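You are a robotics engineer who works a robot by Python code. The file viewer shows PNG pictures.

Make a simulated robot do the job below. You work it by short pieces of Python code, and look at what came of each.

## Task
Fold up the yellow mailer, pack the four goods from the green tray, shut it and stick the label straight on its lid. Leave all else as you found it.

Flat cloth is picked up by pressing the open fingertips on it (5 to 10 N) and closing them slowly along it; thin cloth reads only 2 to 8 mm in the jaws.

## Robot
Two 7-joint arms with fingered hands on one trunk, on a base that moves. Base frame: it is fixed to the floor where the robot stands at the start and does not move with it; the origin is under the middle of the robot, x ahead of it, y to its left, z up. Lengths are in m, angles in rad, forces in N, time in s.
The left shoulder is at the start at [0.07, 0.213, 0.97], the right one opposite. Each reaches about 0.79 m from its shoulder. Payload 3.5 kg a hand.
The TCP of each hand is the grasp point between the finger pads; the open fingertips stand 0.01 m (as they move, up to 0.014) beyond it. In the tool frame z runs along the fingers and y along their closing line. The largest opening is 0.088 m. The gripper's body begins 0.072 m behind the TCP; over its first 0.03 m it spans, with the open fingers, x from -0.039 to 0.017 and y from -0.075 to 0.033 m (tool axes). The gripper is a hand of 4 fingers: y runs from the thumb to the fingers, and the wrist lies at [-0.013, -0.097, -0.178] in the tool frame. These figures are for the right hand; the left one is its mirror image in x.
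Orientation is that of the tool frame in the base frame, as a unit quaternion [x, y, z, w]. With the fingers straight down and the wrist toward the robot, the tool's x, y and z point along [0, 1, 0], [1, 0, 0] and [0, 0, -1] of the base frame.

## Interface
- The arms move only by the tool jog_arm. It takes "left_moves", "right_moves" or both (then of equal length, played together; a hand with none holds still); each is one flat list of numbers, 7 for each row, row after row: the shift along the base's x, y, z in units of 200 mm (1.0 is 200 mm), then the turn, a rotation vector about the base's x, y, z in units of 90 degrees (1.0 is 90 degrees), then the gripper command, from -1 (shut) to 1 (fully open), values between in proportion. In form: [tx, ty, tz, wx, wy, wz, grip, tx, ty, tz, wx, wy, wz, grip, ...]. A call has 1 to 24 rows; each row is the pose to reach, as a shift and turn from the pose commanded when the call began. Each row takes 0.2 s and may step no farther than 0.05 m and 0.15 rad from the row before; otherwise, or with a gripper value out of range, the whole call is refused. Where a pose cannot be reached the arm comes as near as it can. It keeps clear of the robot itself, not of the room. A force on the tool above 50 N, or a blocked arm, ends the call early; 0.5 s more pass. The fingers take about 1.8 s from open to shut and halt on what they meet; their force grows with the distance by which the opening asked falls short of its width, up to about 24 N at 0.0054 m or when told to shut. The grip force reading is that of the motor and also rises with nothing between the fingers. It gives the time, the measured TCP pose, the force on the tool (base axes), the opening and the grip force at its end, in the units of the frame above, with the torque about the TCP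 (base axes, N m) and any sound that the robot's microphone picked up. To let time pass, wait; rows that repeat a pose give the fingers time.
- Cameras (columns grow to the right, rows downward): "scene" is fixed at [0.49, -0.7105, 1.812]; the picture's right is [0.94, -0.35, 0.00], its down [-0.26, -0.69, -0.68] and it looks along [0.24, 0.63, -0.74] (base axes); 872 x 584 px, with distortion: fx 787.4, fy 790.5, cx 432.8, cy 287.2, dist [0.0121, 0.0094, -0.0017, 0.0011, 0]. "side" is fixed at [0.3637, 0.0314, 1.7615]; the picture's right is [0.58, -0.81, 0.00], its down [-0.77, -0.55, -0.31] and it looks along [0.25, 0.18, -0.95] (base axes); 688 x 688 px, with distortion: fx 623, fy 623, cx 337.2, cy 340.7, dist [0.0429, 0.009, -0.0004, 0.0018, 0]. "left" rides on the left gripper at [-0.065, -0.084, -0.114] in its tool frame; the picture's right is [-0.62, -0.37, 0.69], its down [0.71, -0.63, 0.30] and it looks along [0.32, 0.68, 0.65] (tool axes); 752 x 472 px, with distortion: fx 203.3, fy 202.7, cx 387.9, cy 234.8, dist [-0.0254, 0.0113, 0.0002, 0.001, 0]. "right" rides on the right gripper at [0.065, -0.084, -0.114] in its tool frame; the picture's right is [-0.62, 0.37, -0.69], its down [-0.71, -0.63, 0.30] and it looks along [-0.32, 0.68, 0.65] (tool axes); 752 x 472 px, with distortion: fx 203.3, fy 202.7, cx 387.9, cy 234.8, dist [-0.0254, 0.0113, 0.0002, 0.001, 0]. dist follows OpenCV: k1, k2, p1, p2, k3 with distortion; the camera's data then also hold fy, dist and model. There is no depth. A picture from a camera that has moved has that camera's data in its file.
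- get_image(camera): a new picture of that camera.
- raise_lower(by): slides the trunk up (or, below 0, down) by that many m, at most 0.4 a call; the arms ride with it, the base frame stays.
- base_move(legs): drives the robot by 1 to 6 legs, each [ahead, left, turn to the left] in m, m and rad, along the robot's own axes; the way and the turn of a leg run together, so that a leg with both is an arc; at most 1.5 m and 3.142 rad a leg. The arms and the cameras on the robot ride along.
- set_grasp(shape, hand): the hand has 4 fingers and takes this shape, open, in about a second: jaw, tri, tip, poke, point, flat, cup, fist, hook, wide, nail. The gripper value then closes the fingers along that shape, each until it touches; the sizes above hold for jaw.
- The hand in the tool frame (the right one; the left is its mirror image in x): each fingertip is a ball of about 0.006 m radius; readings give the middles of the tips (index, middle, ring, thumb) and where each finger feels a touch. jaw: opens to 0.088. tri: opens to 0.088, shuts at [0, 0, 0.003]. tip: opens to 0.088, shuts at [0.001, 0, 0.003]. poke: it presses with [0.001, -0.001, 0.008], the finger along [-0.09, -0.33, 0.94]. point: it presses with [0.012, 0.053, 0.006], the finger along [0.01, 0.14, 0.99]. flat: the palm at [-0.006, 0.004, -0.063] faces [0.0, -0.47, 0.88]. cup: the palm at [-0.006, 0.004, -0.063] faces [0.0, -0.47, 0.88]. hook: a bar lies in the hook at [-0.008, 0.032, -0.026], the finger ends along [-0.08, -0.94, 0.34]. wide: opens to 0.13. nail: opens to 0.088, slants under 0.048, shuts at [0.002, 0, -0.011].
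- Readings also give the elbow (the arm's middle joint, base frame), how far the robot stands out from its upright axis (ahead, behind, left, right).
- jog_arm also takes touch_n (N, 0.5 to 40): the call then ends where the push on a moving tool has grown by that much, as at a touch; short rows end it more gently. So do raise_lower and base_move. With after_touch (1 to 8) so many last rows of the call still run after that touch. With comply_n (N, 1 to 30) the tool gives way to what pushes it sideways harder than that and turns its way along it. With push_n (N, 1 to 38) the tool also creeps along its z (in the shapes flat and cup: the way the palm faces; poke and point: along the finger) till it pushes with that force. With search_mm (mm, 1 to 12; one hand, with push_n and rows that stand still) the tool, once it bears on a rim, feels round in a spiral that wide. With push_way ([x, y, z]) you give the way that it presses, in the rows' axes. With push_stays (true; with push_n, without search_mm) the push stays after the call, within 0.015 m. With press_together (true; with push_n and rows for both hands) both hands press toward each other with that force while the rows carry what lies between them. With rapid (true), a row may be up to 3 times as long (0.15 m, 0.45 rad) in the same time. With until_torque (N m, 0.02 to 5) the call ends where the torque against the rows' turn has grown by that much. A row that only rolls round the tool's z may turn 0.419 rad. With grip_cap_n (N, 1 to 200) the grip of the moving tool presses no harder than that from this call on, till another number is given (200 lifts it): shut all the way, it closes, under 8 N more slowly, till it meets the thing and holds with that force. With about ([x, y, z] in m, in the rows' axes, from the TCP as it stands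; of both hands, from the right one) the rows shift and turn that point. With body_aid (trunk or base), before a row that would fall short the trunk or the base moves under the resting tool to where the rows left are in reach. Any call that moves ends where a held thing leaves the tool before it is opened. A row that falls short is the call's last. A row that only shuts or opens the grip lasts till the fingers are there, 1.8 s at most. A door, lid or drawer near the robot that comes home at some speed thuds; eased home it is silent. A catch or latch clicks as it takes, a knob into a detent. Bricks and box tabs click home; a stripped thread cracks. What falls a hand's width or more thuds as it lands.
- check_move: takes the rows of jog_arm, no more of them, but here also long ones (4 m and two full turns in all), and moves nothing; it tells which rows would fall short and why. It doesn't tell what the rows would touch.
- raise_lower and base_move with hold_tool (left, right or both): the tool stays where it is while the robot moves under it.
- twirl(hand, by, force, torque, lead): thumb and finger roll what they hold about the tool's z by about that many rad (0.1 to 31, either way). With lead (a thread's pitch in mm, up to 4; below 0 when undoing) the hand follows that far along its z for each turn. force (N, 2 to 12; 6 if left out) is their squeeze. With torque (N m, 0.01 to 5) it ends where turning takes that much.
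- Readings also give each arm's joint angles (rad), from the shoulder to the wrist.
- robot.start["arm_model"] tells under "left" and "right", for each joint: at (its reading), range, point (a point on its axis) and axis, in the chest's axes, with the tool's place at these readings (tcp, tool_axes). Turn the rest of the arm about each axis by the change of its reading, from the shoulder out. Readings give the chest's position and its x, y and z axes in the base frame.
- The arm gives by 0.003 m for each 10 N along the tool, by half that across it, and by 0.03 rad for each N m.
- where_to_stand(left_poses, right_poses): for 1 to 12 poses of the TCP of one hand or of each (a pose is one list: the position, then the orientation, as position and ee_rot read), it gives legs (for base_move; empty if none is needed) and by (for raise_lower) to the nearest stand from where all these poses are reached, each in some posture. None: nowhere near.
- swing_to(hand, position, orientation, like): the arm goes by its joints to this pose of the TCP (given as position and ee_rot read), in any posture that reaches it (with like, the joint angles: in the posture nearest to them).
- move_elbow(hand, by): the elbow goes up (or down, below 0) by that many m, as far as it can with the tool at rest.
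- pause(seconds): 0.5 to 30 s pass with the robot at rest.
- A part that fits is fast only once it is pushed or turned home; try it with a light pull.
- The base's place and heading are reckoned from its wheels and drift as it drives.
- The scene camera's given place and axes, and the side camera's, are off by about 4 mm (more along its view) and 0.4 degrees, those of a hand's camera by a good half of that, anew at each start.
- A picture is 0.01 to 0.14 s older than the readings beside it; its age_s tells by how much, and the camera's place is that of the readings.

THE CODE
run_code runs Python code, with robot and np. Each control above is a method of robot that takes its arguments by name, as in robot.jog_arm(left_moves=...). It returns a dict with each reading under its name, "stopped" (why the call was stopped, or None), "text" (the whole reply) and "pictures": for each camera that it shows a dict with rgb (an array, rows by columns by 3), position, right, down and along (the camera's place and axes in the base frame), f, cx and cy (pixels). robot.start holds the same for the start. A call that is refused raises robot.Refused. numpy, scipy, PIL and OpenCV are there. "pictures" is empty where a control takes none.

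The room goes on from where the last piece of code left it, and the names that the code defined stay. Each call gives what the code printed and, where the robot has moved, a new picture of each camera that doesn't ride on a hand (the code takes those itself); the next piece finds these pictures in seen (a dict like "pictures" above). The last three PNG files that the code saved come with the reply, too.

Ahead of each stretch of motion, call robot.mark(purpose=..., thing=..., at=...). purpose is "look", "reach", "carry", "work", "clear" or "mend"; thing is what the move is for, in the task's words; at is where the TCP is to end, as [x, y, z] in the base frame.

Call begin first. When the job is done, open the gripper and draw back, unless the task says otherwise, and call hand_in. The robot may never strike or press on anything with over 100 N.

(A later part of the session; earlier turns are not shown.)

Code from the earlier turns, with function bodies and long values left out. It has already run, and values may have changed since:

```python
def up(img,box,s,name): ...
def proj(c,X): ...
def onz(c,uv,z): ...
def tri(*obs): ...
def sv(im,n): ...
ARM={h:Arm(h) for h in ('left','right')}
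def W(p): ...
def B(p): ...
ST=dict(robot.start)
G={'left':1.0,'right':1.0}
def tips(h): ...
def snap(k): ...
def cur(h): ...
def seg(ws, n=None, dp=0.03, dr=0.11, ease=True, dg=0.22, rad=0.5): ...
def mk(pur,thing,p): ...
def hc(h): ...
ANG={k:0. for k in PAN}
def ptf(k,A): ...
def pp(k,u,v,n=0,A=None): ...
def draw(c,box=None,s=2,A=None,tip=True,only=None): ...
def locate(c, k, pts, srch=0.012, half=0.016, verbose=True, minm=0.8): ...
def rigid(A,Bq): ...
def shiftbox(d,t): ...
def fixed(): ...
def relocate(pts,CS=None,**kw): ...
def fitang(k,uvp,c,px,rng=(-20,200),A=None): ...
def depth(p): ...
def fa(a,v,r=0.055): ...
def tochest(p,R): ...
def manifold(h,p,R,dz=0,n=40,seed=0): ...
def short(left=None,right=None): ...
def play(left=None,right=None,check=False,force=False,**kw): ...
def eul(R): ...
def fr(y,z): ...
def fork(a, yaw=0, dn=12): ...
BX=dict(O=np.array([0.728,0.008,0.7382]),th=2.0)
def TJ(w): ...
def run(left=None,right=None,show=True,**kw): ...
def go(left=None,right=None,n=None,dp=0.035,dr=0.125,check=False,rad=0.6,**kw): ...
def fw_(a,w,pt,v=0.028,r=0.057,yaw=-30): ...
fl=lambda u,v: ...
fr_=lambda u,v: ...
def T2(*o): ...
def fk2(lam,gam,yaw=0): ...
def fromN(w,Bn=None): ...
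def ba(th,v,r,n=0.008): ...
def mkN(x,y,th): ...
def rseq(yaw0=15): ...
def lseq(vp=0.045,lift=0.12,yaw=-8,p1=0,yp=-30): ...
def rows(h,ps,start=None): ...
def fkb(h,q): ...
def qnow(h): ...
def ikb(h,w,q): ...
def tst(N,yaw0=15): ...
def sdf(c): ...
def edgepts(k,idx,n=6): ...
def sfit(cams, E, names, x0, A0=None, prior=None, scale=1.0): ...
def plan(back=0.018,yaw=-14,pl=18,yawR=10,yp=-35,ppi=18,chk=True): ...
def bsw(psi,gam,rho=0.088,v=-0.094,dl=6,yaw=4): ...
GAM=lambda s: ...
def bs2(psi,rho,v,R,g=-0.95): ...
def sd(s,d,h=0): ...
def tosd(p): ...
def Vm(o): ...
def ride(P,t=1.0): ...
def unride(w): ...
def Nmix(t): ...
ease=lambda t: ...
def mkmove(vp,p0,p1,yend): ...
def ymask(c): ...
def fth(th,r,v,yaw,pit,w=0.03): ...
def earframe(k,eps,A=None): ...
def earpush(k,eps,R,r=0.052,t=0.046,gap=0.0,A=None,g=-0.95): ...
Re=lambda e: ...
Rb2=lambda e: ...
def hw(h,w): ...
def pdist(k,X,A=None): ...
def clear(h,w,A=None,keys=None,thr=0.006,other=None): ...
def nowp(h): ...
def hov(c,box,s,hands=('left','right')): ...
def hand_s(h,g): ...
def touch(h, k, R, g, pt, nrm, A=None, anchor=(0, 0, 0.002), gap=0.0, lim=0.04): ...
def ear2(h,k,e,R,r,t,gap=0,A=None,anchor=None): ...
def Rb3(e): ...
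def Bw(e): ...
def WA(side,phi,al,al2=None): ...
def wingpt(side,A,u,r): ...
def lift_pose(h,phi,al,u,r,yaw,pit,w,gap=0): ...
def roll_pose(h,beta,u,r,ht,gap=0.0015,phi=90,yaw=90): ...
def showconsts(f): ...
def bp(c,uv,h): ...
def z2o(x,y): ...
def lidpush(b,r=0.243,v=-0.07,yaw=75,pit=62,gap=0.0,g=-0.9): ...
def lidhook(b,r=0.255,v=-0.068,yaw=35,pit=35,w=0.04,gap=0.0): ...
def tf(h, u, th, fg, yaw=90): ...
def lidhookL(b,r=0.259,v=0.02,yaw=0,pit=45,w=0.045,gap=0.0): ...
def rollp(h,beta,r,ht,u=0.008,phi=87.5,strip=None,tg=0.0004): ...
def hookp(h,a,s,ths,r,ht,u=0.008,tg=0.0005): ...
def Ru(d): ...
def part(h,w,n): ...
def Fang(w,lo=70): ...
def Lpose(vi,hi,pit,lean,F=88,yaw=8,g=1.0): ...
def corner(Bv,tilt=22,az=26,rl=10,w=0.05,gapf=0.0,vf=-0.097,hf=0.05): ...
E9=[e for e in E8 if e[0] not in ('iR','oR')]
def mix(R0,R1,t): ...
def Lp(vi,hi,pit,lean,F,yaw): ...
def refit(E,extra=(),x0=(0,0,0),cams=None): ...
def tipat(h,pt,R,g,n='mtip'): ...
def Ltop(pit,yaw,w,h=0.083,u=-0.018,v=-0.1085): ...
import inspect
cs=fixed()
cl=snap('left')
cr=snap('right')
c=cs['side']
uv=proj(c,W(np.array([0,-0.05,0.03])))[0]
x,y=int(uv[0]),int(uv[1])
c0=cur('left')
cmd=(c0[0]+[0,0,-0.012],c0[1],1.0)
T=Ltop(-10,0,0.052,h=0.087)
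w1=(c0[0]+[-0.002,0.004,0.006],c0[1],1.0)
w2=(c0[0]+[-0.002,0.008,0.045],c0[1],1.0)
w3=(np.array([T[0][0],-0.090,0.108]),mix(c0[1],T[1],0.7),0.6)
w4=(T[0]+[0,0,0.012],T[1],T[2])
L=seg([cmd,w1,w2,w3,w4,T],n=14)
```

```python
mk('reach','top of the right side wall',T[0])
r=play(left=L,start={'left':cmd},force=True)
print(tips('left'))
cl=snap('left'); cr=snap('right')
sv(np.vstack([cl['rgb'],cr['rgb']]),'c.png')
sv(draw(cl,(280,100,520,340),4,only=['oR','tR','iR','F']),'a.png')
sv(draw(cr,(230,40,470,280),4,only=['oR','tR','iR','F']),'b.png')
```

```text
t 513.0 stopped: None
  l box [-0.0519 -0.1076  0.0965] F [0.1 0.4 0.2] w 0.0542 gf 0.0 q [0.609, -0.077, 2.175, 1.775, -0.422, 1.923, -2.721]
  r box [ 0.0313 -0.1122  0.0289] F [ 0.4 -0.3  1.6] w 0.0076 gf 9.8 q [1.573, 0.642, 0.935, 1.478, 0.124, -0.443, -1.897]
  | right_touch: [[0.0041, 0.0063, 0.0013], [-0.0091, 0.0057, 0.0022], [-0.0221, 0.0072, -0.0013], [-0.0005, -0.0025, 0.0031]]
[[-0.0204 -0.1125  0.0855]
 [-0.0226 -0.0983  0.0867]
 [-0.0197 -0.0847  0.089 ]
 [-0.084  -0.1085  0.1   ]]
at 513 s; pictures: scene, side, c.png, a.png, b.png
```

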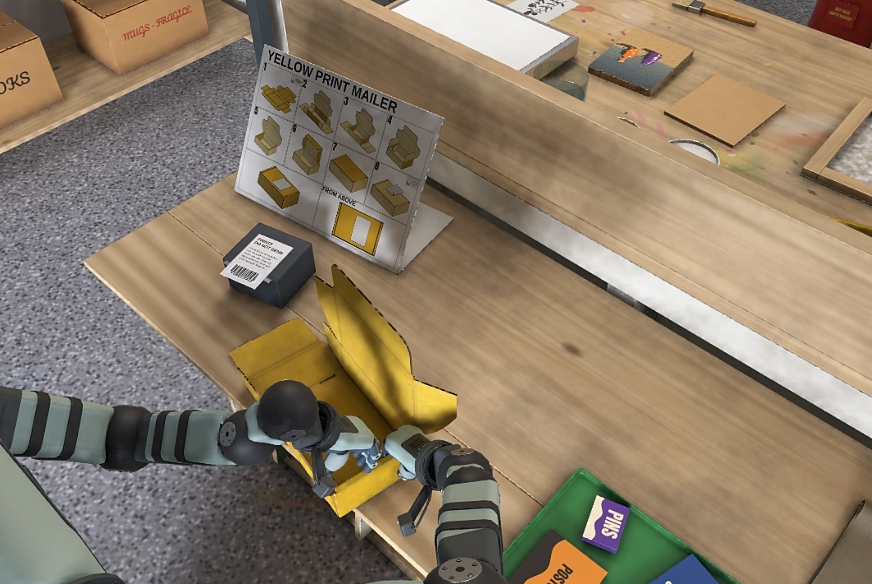

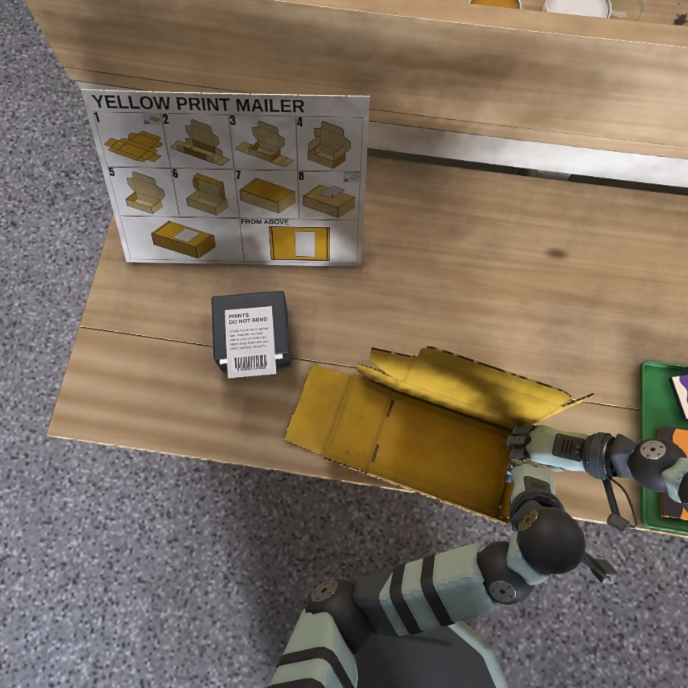

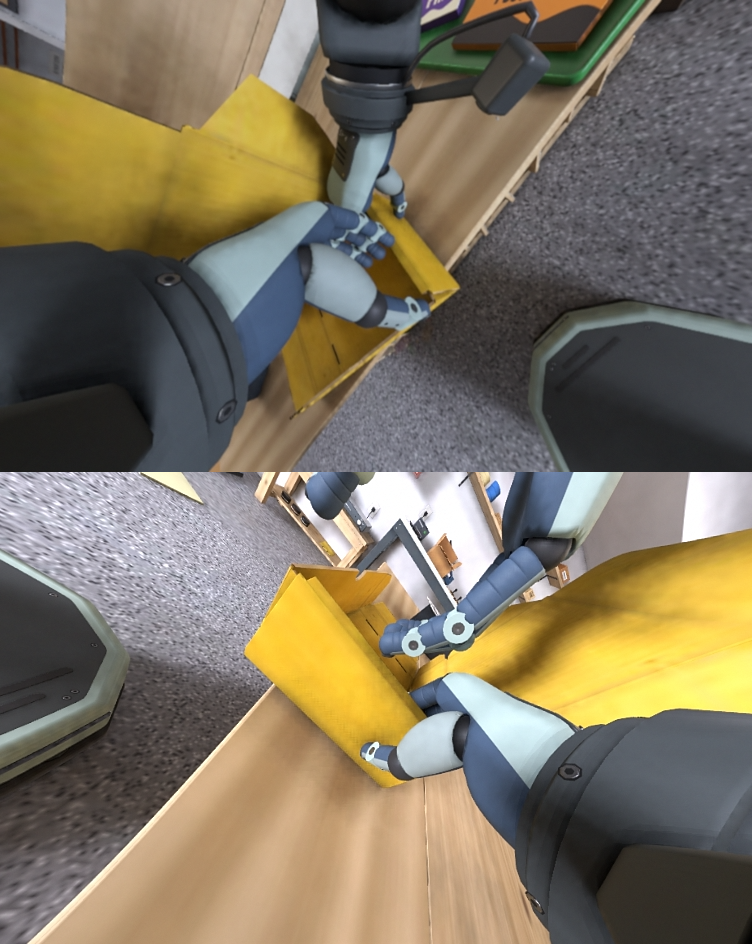

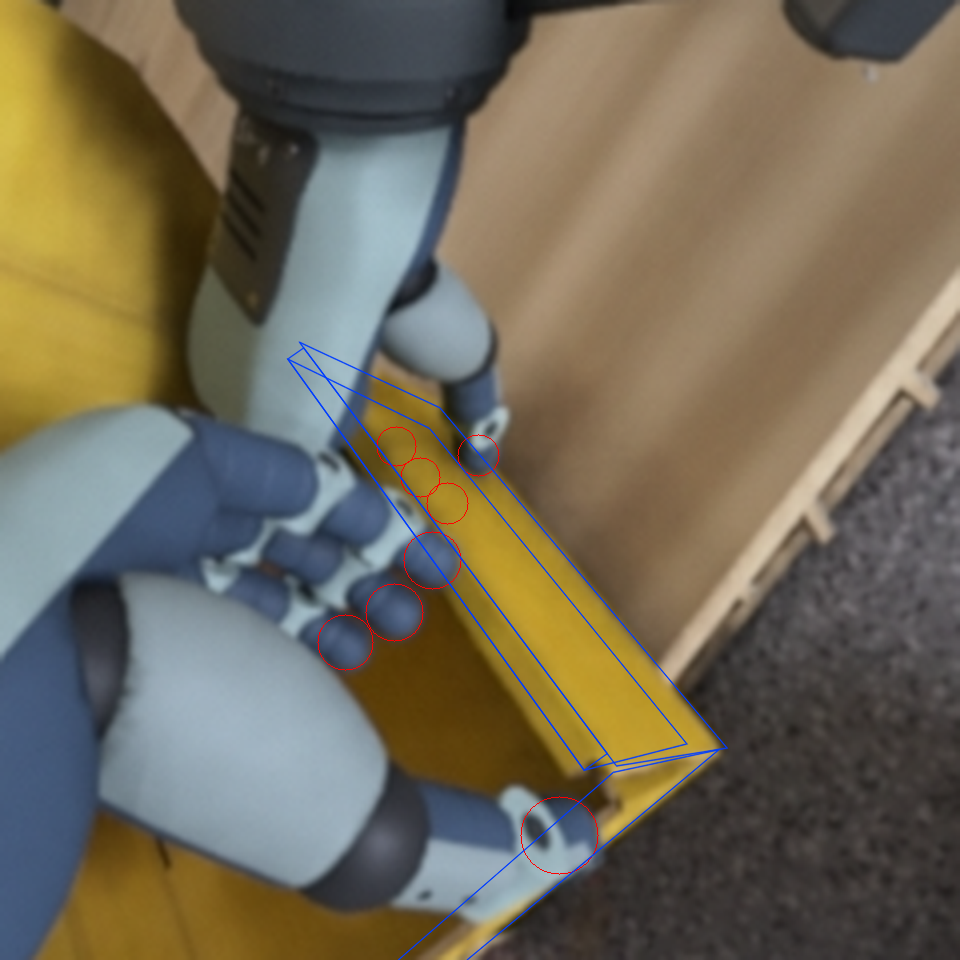

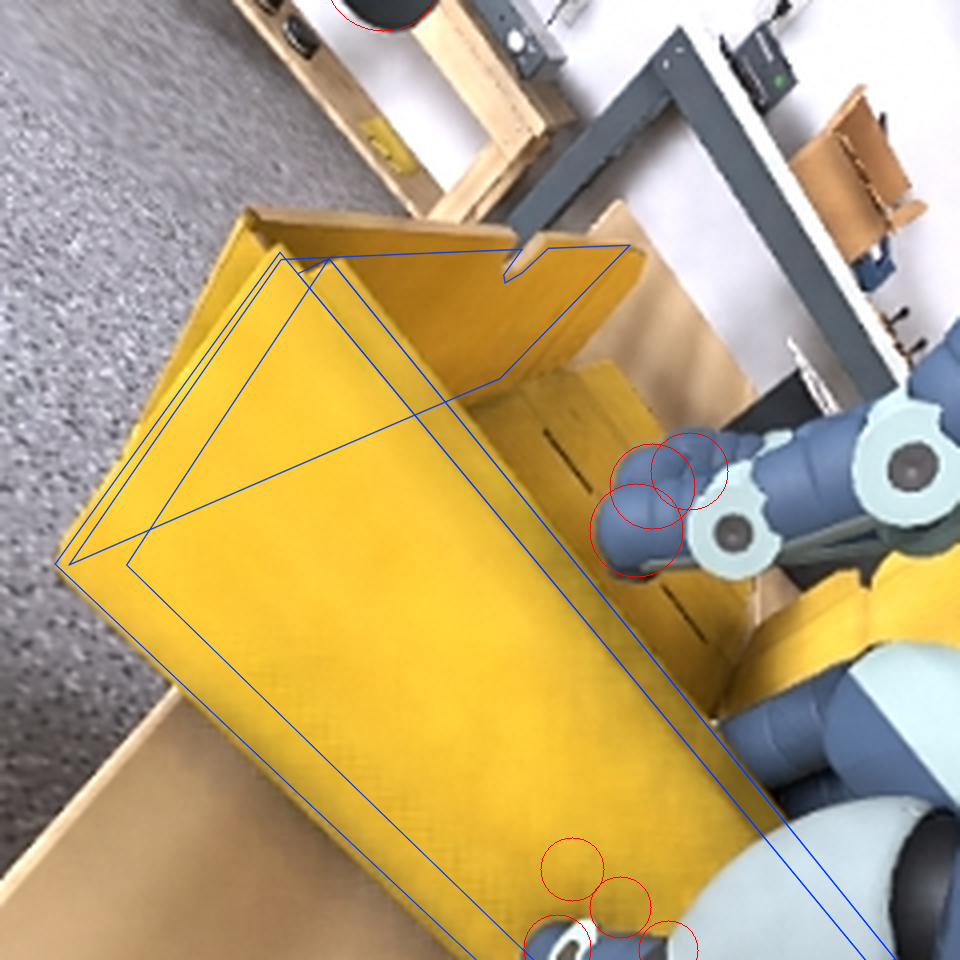

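```python
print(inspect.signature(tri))
def T2(pl,pr):
    return tri([(cl,pl),(cr,pr)])
up(cl['rgb'],(400,270,470,320),14,'a.png')
up(cr['rgb'],(270,80,340,130),14,'b.png')
print(B(cl['position']),B(cr['position']))
```

```text
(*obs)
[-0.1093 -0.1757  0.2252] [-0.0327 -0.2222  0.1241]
at 513 s; pictures: a.png, b.png
```

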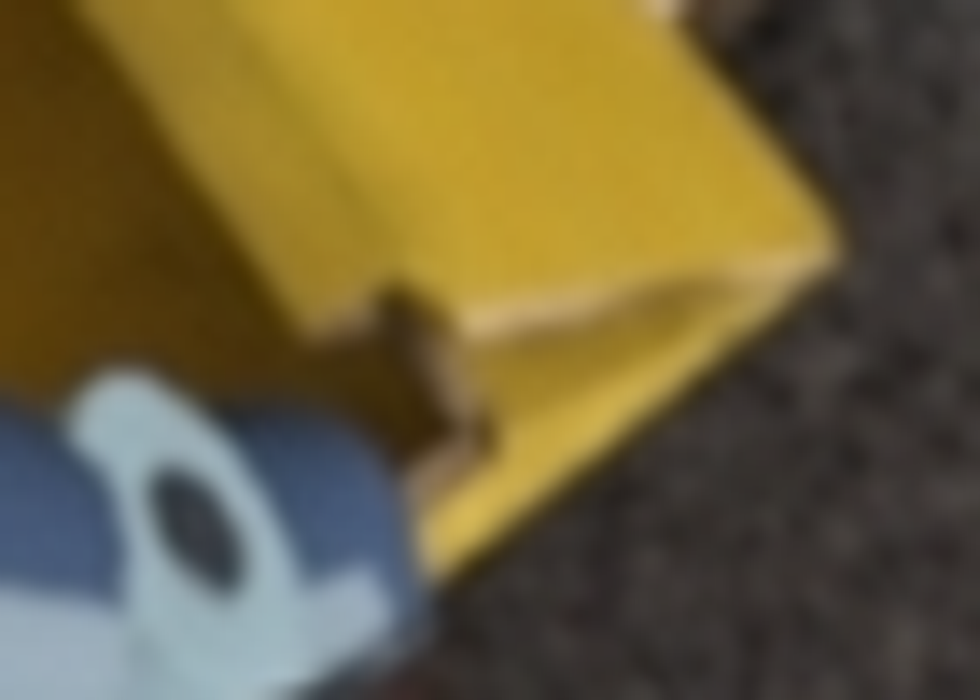

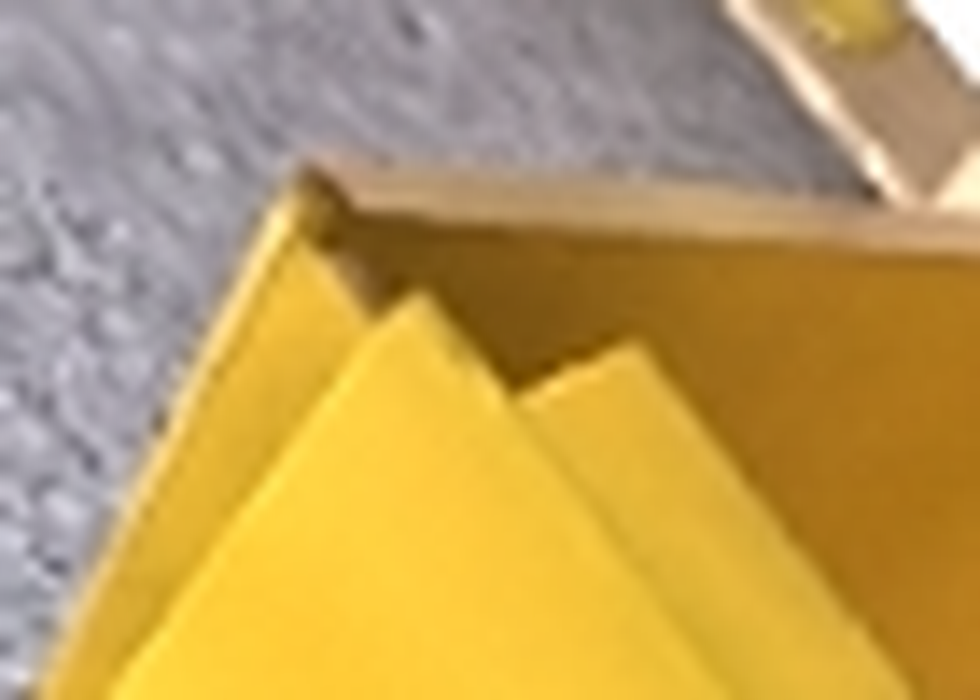

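```python
def px(x0,y0,s,x,y): return (x0+x/s-0.5,y0+y/s-0.5)
for n,a,b in [('ridge',(305,338),(637,342)),('strip-outer',(385,285),(515,398)),('outer top',(460,340),(420,292)),('front top',(490,445),(310,160)),('bottom corner',(840,255),None)]:
    if b is None: print(n,B(onz(cl,px(400,270,14,*a),BX['O'][2]))); continue
    try:
        r_=tri((cl,px(400,270,14,*a)),(cr,px(270,80,14,*b)))
        print(n,B(r_[0]) if isinstance(r_,tuple) else B(r_), r_[1:] if isinstance(r_,tuple) else '')
    except Exception as e: print(n,e)
```

```text
ridge [-0.0714 -0.1035  0.0732] ([0.0005, 0.0005],)
strip-outer [-0.0716 -0.1084  0.0702] ([0.0008, 0.0008],)
outer top [-0.0762 -0.1098  0.0702] ([0.0002, 0.0002],)
front top [-0.0819 -0.1074  0.0694] ([0.0007, 0.0007],)
bottom corner [-0.0748 -0.1094  0.    ]
at 513 s; pictures: none, as the robot has not moved
```

```python
c0=cur('left'); tp=tips('left')
d=np.array([0.003,-0.1047-tp[1][1],0.0815-tp[1][2]]); print(d)
w=(c0[0]+d,c0[1],c0[2]); print(clear('left',w,other=nowp('right')))
mk('work','top of the right side wall',w[0])
r=play(left=[(c0[0]+d*[1,1,0.3],c0[1],c0[2]),w],show=False)
r=play(left=[cur('left')]*8,push_n=28,push_way=[0,0,-1],force=True)
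print(tips('left'))
cl=snap('left'); cr=snap('right')
sv(draw(cl,(280,100,520,340),4,only=['oR','tR','iR','F']),'a.png')
sv(draw(cr,(230,40,470,280),4,only=['oR','tR','iR','F']),'b.png')
```

```text
[ 0.003  -0.0064 -0.0052]
['oR:itip 5', 'tR:mtip 2', 'iR:mtip 2', 'hand:mpip-palm 9']
t 516.0 stopped: None
  l box [-0.0451 -0.1172  0.0848] F [ 2.   2.4 30.2] w 0.0534 gf 0.1 q [0.599, -0.079, 2.147, 1.733, -0.422, 1.838, -2.7]
  r box [ 0.0306 -0.1119  0.0278] F [ 2.4 -1.5  0.1] w 0.0098 gf 10.2 q [1.569, 0.639, 0.935, 1.47, 0.122, -0.447, -1.897]
  | left_mean force: [2.6, 2.43, 20.77]
  | left_touch: [-, [0.0086, 0.0261, 0.0076], -, -]
  | right_mean force: [1.86, -0.06, 0.41]
  | right_touch: [[0.005, 0.0061, 0.0017], [-0.009, 0.0053, 0.0002], [-0.0238, 0.0064, -0.0002], [0.0004, -0.0041, 0.0016]]
  | heard: click, click
[[-0.0146 -0.1218  0.0751]
 [-0.0185 -0.1079  0.0784]
 [-0.0126 -0.0944  0.0786]
 [-0.0786 -0.1169  0.0871]]
at 516 s; pictures: scene, side, a.png, b.png
```

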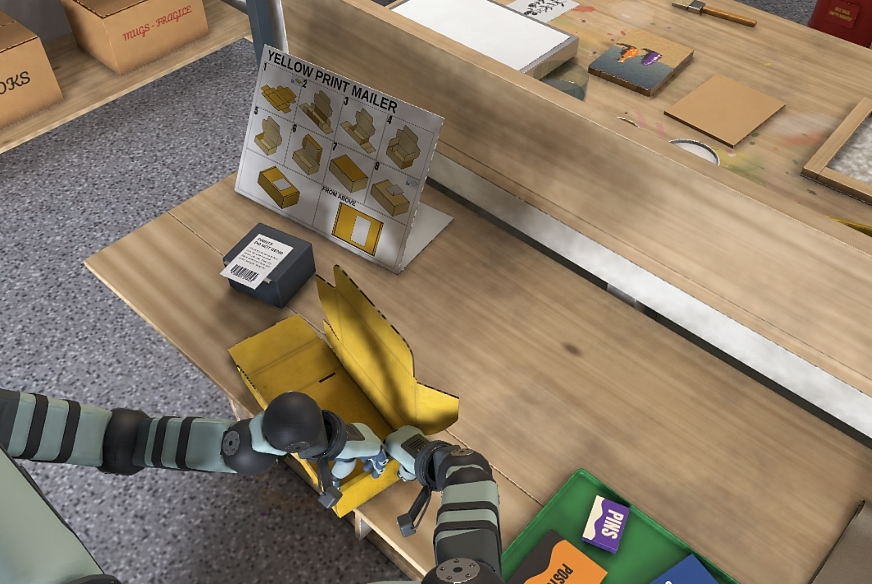

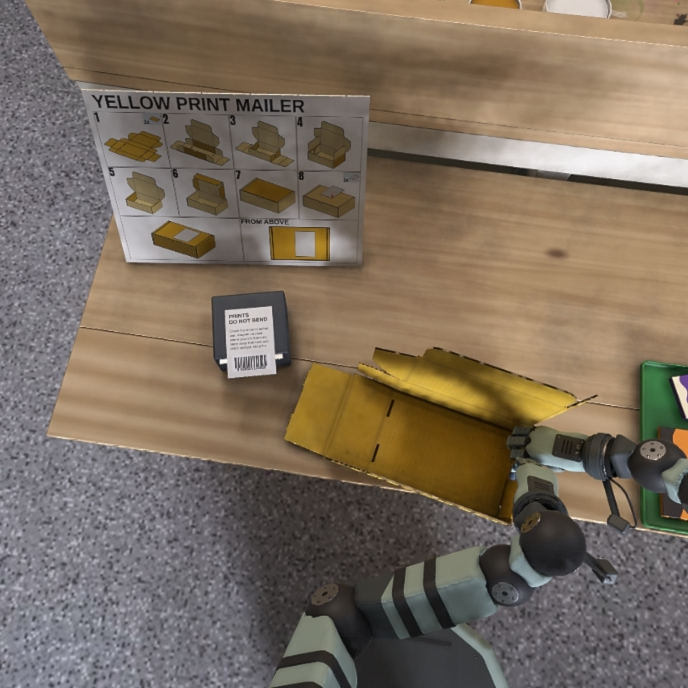

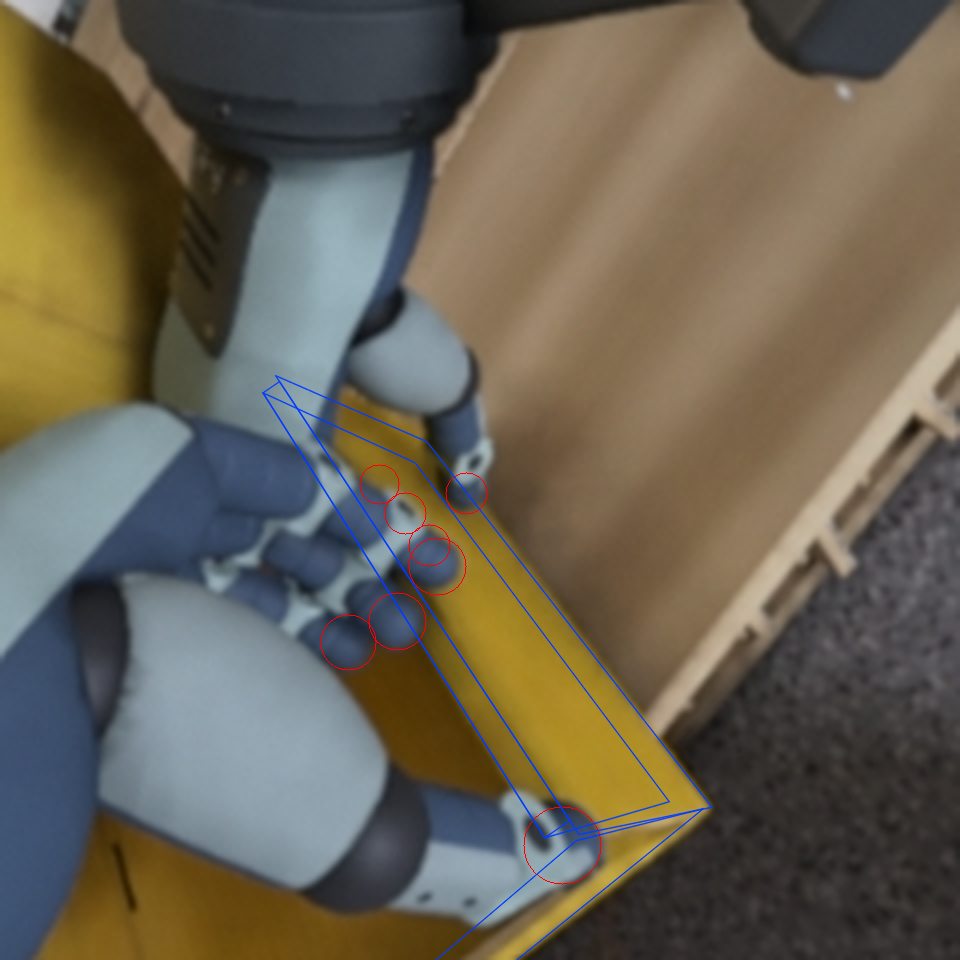

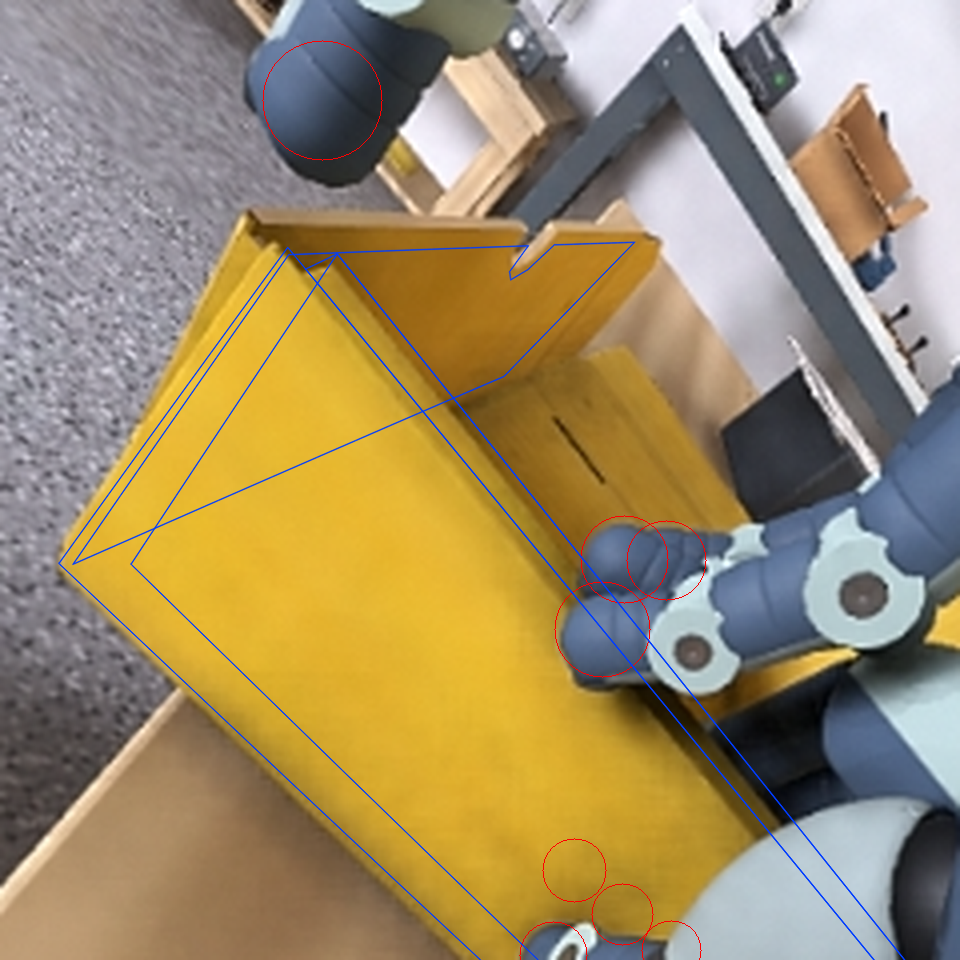

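```python
import linecache
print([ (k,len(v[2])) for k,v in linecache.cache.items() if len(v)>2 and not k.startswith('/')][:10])
print(play.__code__.co_filename, play.__code__.co_firstlineno)
def src(n):
    f=globals()[n]; L=linecache.getlines(f.__code__.co_filename)
    idx=[i for i,l in enumerate(L) if l.startswith('def %s('%n)]
    if not idx: print('??',n); return
    i=idx[-1]; j=i+1
    while j<len(L) and (L[j].startswith(' ') or not L[j].strip()): j+=1
    print(''.join(L[i:j]).rstrip())
for n in ['play','lift_pose','roll_pose','rollp','earframe','earpush','ear2','hookp','corner','Lpose','Lp','Fang','Ltop','touch','wingpt','WA','pp','ptf','hw','part']:
    src(n)
```

```text
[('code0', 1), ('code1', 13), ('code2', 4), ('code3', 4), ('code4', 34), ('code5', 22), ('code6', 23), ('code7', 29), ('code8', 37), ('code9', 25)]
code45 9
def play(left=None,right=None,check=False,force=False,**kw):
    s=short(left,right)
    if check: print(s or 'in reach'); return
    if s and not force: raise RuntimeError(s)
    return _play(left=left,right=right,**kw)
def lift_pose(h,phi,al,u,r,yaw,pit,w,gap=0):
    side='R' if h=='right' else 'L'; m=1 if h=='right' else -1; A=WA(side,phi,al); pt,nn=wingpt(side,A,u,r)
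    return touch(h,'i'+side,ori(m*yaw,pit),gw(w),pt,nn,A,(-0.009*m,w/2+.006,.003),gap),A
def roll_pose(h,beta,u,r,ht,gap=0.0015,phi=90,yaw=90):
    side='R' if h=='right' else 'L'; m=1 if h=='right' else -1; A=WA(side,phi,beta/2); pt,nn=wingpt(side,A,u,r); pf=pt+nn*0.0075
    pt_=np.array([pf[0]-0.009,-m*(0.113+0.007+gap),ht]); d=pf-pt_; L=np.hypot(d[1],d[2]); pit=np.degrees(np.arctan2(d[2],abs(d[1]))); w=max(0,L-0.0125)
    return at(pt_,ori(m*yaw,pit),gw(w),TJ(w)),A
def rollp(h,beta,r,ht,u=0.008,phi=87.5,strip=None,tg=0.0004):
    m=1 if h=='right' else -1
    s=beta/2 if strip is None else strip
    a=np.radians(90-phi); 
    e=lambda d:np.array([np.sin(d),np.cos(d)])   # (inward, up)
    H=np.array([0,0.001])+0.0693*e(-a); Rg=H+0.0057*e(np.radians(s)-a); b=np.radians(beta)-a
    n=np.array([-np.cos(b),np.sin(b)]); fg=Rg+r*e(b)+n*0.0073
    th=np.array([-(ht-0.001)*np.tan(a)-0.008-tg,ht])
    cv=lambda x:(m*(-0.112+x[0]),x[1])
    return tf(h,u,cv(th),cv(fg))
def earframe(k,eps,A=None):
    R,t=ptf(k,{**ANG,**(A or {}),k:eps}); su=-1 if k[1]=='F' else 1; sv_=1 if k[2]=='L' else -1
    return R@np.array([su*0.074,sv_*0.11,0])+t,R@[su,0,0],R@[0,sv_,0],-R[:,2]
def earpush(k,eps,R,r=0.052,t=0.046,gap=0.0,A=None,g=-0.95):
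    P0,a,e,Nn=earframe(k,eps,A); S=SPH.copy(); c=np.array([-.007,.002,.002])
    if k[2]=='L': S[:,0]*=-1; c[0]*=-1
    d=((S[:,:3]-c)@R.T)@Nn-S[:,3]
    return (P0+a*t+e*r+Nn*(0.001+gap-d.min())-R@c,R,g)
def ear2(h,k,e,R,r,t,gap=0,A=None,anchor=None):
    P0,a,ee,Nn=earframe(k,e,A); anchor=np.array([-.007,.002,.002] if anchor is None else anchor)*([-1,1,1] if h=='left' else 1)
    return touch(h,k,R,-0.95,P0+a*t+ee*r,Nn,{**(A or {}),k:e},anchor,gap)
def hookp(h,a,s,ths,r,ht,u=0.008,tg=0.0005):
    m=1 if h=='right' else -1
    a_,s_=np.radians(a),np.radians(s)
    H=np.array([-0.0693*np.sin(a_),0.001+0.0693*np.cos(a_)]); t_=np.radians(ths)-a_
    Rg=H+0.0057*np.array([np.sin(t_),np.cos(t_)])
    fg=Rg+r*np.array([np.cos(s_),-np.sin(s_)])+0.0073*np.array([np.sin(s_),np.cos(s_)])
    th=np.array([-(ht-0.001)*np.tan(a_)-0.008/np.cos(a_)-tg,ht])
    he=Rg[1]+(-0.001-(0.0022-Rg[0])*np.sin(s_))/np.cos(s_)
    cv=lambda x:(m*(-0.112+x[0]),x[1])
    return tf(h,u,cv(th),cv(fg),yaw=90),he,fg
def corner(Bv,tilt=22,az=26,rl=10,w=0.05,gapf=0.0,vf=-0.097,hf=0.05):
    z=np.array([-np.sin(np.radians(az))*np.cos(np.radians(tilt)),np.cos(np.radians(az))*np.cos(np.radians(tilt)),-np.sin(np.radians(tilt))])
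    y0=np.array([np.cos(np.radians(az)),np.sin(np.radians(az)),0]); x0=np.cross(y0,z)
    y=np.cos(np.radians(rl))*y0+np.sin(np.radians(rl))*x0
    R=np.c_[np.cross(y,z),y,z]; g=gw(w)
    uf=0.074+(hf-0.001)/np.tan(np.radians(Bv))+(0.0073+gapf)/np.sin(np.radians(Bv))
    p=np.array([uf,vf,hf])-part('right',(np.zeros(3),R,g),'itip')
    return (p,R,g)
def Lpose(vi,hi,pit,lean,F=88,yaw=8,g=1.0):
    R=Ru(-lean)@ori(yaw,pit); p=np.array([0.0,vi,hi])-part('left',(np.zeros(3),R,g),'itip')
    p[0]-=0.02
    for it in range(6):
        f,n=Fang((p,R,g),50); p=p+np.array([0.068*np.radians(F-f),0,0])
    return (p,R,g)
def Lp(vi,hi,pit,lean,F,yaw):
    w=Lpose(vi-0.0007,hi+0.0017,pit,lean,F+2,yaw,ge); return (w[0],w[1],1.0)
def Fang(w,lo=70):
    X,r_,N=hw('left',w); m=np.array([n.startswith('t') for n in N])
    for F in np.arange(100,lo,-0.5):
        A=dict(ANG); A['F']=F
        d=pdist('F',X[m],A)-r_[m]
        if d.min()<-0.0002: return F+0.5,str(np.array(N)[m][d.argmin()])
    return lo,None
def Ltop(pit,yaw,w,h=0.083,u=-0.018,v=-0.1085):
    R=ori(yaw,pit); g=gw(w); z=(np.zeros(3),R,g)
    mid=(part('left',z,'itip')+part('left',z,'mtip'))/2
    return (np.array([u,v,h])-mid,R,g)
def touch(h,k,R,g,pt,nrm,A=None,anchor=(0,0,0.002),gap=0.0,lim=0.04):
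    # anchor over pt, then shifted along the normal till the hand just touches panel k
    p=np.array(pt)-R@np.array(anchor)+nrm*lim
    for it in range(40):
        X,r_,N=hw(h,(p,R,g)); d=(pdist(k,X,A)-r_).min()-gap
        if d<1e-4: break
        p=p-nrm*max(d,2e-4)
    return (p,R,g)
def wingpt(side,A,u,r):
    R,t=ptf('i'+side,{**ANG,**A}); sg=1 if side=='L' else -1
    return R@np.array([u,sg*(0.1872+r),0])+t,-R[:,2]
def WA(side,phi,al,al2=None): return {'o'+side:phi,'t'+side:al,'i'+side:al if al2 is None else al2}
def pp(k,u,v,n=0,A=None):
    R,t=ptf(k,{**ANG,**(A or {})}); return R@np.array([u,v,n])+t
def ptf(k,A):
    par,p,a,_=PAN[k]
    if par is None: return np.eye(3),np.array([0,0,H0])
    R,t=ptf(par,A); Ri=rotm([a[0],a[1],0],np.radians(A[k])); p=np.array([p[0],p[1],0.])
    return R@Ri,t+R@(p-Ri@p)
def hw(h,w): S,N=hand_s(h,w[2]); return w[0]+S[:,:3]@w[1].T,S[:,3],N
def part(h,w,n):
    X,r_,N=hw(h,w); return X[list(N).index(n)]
at 516 s; pictures: none, as the robot has not moved
```

```python
ks=sorted([int(k[4:]) for k in linecache.cache if k.startswith('code') and k[4:].isdigit()])
print(ks[-1])
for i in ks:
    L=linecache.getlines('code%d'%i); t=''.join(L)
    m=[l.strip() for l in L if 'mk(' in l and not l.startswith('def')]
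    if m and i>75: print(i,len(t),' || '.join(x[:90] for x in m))
```

```text
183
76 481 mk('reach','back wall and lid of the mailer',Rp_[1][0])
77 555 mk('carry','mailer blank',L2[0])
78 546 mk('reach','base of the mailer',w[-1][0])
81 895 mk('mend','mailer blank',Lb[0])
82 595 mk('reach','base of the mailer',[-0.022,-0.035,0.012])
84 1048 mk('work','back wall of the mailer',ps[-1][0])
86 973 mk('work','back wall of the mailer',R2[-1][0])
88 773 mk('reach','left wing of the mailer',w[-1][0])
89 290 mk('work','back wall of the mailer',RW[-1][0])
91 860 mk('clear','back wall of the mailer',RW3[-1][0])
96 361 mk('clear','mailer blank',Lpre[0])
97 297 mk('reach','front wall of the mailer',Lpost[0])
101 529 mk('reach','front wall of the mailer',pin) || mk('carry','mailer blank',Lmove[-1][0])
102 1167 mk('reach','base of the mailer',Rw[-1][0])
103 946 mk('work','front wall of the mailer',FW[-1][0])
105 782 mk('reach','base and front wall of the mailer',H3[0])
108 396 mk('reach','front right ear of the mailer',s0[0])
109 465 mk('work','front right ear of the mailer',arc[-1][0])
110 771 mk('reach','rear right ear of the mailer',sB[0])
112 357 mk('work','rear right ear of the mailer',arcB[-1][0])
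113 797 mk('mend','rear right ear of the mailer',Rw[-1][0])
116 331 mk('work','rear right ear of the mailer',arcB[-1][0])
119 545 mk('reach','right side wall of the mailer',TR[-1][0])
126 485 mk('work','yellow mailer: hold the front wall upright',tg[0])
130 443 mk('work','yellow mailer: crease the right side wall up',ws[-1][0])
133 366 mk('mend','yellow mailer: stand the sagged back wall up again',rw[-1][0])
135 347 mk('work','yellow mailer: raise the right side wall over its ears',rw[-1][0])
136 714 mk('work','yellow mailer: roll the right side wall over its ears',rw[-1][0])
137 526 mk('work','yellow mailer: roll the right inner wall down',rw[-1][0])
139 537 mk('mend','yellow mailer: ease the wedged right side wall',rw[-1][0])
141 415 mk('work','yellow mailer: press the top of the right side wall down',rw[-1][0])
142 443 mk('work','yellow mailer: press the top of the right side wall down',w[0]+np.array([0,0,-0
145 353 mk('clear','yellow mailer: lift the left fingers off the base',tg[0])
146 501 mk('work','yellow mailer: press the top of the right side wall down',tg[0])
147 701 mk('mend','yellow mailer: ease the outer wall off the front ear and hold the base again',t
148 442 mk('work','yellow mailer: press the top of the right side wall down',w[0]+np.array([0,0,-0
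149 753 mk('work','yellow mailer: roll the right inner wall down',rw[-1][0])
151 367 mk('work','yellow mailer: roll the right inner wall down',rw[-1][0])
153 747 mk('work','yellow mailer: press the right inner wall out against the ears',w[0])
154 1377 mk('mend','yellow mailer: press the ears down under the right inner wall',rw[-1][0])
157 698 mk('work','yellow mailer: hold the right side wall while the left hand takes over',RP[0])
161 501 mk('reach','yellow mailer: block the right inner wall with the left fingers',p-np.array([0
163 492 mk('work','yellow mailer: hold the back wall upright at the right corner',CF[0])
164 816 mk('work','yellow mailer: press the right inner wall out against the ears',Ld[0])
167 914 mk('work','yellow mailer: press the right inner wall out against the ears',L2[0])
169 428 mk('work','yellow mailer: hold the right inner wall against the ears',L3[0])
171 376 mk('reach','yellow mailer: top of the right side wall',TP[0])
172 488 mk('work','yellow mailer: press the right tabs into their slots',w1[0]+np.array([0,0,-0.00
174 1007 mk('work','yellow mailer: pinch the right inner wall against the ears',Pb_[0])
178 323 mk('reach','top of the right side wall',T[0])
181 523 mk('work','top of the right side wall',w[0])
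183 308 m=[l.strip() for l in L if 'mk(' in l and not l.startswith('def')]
at 516 s; pictures: none, as the robot has not moved
```

```python
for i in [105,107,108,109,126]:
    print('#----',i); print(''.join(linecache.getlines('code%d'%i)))
for n in ['refit','sfit','shiftbox','fth','bs2','ride','unride','Vm','manifold','fkb','_play','rows','lidpush','lidhookL','edgepts']: src(n)
```

```text
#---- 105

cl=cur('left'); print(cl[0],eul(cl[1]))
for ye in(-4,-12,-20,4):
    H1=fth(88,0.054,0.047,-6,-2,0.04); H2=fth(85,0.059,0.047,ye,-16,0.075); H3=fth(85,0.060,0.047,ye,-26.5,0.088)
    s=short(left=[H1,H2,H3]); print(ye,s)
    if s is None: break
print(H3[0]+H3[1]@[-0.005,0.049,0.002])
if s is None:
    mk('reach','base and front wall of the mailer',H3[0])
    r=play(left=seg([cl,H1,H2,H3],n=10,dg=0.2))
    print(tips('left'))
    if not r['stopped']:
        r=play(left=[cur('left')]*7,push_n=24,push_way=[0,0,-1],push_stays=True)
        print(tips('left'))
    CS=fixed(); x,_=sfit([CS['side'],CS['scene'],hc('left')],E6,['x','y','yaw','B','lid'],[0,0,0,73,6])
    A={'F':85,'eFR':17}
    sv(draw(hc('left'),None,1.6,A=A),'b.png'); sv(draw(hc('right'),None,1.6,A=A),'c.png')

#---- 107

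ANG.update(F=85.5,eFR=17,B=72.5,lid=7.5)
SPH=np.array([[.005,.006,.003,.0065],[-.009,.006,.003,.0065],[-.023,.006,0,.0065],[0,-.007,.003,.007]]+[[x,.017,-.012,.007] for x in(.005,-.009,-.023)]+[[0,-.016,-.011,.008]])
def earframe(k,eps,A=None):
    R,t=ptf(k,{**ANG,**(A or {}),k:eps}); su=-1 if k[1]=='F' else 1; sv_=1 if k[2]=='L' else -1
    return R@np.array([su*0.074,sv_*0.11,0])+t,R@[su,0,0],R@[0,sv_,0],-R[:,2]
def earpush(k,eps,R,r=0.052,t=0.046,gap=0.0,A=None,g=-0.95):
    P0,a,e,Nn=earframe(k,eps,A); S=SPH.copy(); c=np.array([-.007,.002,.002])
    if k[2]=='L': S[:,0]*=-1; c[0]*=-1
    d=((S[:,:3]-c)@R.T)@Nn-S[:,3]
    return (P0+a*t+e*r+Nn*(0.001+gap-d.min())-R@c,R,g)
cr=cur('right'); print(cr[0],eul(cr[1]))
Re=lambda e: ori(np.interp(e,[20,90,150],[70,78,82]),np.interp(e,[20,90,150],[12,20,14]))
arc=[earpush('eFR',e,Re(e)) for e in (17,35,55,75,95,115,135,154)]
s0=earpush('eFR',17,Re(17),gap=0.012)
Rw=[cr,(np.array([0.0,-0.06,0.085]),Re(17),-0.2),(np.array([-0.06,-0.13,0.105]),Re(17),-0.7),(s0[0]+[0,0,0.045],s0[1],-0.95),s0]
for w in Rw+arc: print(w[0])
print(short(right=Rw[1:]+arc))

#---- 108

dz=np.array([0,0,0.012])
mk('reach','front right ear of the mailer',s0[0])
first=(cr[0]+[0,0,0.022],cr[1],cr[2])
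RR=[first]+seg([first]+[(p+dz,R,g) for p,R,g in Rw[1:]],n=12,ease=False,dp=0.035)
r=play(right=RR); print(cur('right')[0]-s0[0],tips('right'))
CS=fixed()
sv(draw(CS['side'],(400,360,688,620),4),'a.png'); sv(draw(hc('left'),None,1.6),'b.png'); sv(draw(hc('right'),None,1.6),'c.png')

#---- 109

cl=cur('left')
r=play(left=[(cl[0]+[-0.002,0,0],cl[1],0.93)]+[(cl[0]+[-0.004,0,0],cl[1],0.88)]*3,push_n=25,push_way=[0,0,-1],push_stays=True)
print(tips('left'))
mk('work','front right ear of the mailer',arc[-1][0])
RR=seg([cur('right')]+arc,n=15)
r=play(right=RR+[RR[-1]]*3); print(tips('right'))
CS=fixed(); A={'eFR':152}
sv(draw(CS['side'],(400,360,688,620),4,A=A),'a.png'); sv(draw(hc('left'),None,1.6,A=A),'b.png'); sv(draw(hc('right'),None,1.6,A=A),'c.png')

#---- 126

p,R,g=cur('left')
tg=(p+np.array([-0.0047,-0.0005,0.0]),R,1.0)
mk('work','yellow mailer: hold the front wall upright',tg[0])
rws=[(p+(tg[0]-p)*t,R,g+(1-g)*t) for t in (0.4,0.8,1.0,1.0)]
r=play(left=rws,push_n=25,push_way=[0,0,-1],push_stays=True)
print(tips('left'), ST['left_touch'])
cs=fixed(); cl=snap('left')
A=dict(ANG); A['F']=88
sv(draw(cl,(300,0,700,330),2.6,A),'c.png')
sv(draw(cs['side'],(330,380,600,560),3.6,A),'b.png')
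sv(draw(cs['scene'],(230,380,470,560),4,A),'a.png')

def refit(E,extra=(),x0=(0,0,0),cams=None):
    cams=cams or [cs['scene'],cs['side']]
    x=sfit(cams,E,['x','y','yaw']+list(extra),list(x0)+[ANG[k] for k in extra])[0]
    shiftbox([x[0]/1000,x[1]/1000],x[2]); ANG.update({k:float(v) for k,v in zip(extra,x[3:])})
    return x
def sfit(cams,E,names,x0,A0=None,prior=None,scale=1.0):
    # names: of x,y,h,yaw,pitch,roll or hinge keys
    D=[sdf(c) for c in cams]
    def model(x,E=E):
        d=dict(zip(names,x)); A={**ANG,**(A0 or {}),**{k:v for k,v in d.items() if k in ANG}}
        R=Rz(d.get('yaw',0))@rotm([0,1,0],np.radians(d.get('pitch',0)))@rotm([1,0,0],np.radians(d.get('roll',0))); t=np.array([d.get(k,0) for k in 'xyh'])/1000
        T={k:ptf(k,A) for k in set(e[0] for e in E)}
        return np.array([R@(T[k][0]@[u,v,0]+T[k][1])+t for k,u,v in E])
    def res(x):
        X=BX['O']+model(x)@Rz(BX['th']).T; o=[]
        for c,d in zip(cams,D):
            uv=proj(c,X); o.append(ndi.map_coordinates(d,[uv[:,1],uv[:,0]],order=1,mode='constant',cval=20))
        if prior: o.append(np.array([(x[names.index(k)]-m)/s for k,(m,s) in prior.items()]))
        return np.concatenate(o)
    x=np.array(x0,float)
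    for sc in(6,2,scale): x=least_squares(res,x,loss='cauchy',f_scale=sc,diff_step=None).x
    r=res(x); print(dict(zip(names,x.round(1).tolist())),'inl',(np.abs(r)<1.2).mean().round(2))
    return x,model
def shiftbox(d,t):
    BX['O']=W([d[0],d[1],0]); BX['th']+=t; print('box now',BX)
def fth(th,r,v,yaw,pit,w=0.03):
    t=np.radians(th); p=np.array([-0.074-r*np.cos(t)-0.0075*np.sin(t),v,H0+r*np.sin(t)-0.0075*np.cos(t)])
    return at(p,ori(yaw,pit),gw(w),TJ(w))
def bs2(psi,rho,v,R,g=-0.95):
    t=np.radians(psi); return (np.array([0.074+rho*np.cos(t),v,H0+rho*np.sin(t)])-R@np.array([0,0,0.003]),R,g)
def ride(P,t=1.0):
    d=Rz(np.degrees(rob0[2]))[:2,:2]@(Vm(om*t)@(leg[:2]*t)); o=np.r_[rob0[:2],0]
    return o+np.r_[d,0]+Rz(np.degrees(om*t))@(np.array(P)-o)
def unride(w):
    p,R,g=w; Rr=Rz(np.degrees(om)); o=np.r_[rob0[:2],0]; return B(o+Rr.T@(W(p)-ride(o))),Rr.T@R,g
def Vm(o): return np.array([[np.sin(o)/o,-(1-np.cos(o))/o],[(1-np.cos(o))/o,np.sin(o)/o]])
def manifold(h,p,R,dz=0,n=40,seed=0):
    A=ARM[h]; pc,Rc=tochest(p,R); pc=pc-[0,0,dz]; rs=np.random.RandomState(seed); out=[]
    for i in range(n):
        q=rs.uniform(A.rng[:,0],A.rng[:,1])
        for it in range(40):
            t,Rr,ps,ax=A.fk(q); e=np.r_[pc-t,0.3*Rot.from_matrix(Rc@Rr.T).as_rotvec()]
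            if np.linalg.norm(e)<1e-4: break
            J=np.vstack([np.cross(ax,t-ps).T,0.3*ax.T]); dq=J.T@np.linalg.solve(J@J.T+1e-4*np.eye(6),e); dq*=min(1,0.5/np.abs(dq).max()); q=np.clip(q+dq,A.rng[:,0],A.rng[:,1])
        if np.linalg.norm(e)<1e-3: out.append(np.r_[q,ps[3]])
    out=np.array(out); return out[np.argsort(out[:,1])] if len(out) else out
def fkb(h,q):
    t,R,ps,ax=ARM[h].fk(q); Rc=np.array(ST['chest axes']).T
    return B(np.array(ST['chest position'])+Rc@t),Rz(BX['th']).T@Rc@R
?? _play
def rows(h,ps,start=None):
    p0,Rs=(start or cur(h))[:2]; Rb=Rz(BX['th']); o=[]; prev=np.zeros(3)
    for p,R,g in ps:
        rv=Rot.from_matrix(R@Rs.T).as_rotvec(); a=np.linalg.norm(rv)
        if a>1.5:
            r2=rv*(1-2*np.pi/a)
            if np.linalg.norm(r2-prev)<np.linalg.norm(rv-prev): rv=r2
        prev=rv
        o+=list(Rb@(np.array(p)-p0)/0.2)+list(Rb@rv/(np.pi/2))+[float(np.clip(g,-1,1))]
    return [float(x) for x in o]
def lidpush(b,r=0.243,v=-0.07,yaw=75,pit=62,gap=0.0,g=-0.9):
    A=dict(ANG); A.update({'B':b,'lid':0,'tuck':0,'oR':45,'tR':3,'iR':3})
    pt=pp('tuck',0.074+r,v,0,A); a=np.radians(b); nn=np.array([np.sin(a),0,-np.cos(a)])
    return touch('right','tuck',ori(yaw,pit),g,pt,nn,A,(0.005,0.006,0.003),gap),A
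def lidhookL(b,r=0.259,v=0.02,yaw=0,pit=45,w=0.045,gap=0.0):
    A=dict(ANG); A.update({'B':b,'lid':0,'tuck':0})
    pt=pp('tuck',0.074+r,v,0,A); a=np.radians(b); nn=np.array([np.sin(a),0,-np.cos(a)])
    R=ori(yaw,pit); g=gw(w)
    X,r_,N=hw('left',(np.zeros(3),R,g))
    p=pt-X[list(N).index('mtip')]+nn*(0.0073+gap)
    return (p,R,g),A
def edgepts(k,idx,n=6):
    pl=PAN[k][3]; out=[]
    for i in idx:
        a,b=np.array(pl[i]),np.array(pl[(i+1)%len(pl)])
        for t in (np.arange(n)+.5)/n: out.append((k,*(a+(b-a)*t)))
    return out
at 516 s; pictures: none, as the robot has not moved
```

```python
cs=fixed()
ANG.update(tR=88,iR=92,F=84)
x=refit(E9,('B',),(0,0,0))
print(tosd(BX['O']),tosd(np.array([0.157,-0.293,0.0])), ST['chest position'], tosd(np.array(ST['chest position'])))
sv(draw(cs['side'],(260,310,620,560),2.7),'a.png')
sv(draw(cs['scene'],(200,230,500,560),3),'b.png')
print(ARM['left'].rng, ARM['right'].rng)
src('sd'); src('tosd'); src('W'); src('B'); src('eul')
```

```text
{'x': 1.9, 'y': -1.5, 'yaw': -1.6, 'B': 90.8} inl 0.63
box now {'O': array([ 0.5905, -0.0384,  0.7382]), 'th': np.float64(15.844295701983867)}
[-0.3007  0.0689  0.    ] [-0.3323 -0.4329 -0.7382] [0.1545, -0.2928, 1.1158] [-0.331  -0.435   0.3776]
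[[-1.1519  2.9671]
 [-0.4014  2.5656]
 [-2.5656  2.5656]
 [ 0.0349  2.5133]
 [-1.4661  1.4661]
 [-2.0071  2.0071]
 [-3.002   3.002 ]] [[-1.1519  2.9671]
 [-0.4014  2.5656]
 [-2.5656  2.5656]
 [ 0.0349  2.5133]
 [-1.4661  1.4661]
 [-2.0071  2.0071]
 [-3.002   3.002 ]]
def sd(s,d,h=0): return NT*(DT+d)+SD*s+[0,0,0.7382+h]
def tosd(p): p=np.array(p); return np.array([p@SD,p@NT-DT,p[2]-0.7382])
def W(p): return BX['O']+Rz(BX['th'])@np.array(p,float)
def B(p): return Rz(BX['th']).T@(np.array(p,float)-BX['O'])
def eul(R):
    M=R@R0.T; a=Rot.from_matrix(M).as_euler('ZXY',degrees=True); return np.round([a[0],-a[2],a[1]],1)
at 516 s; pictures: a.png, b.png
```

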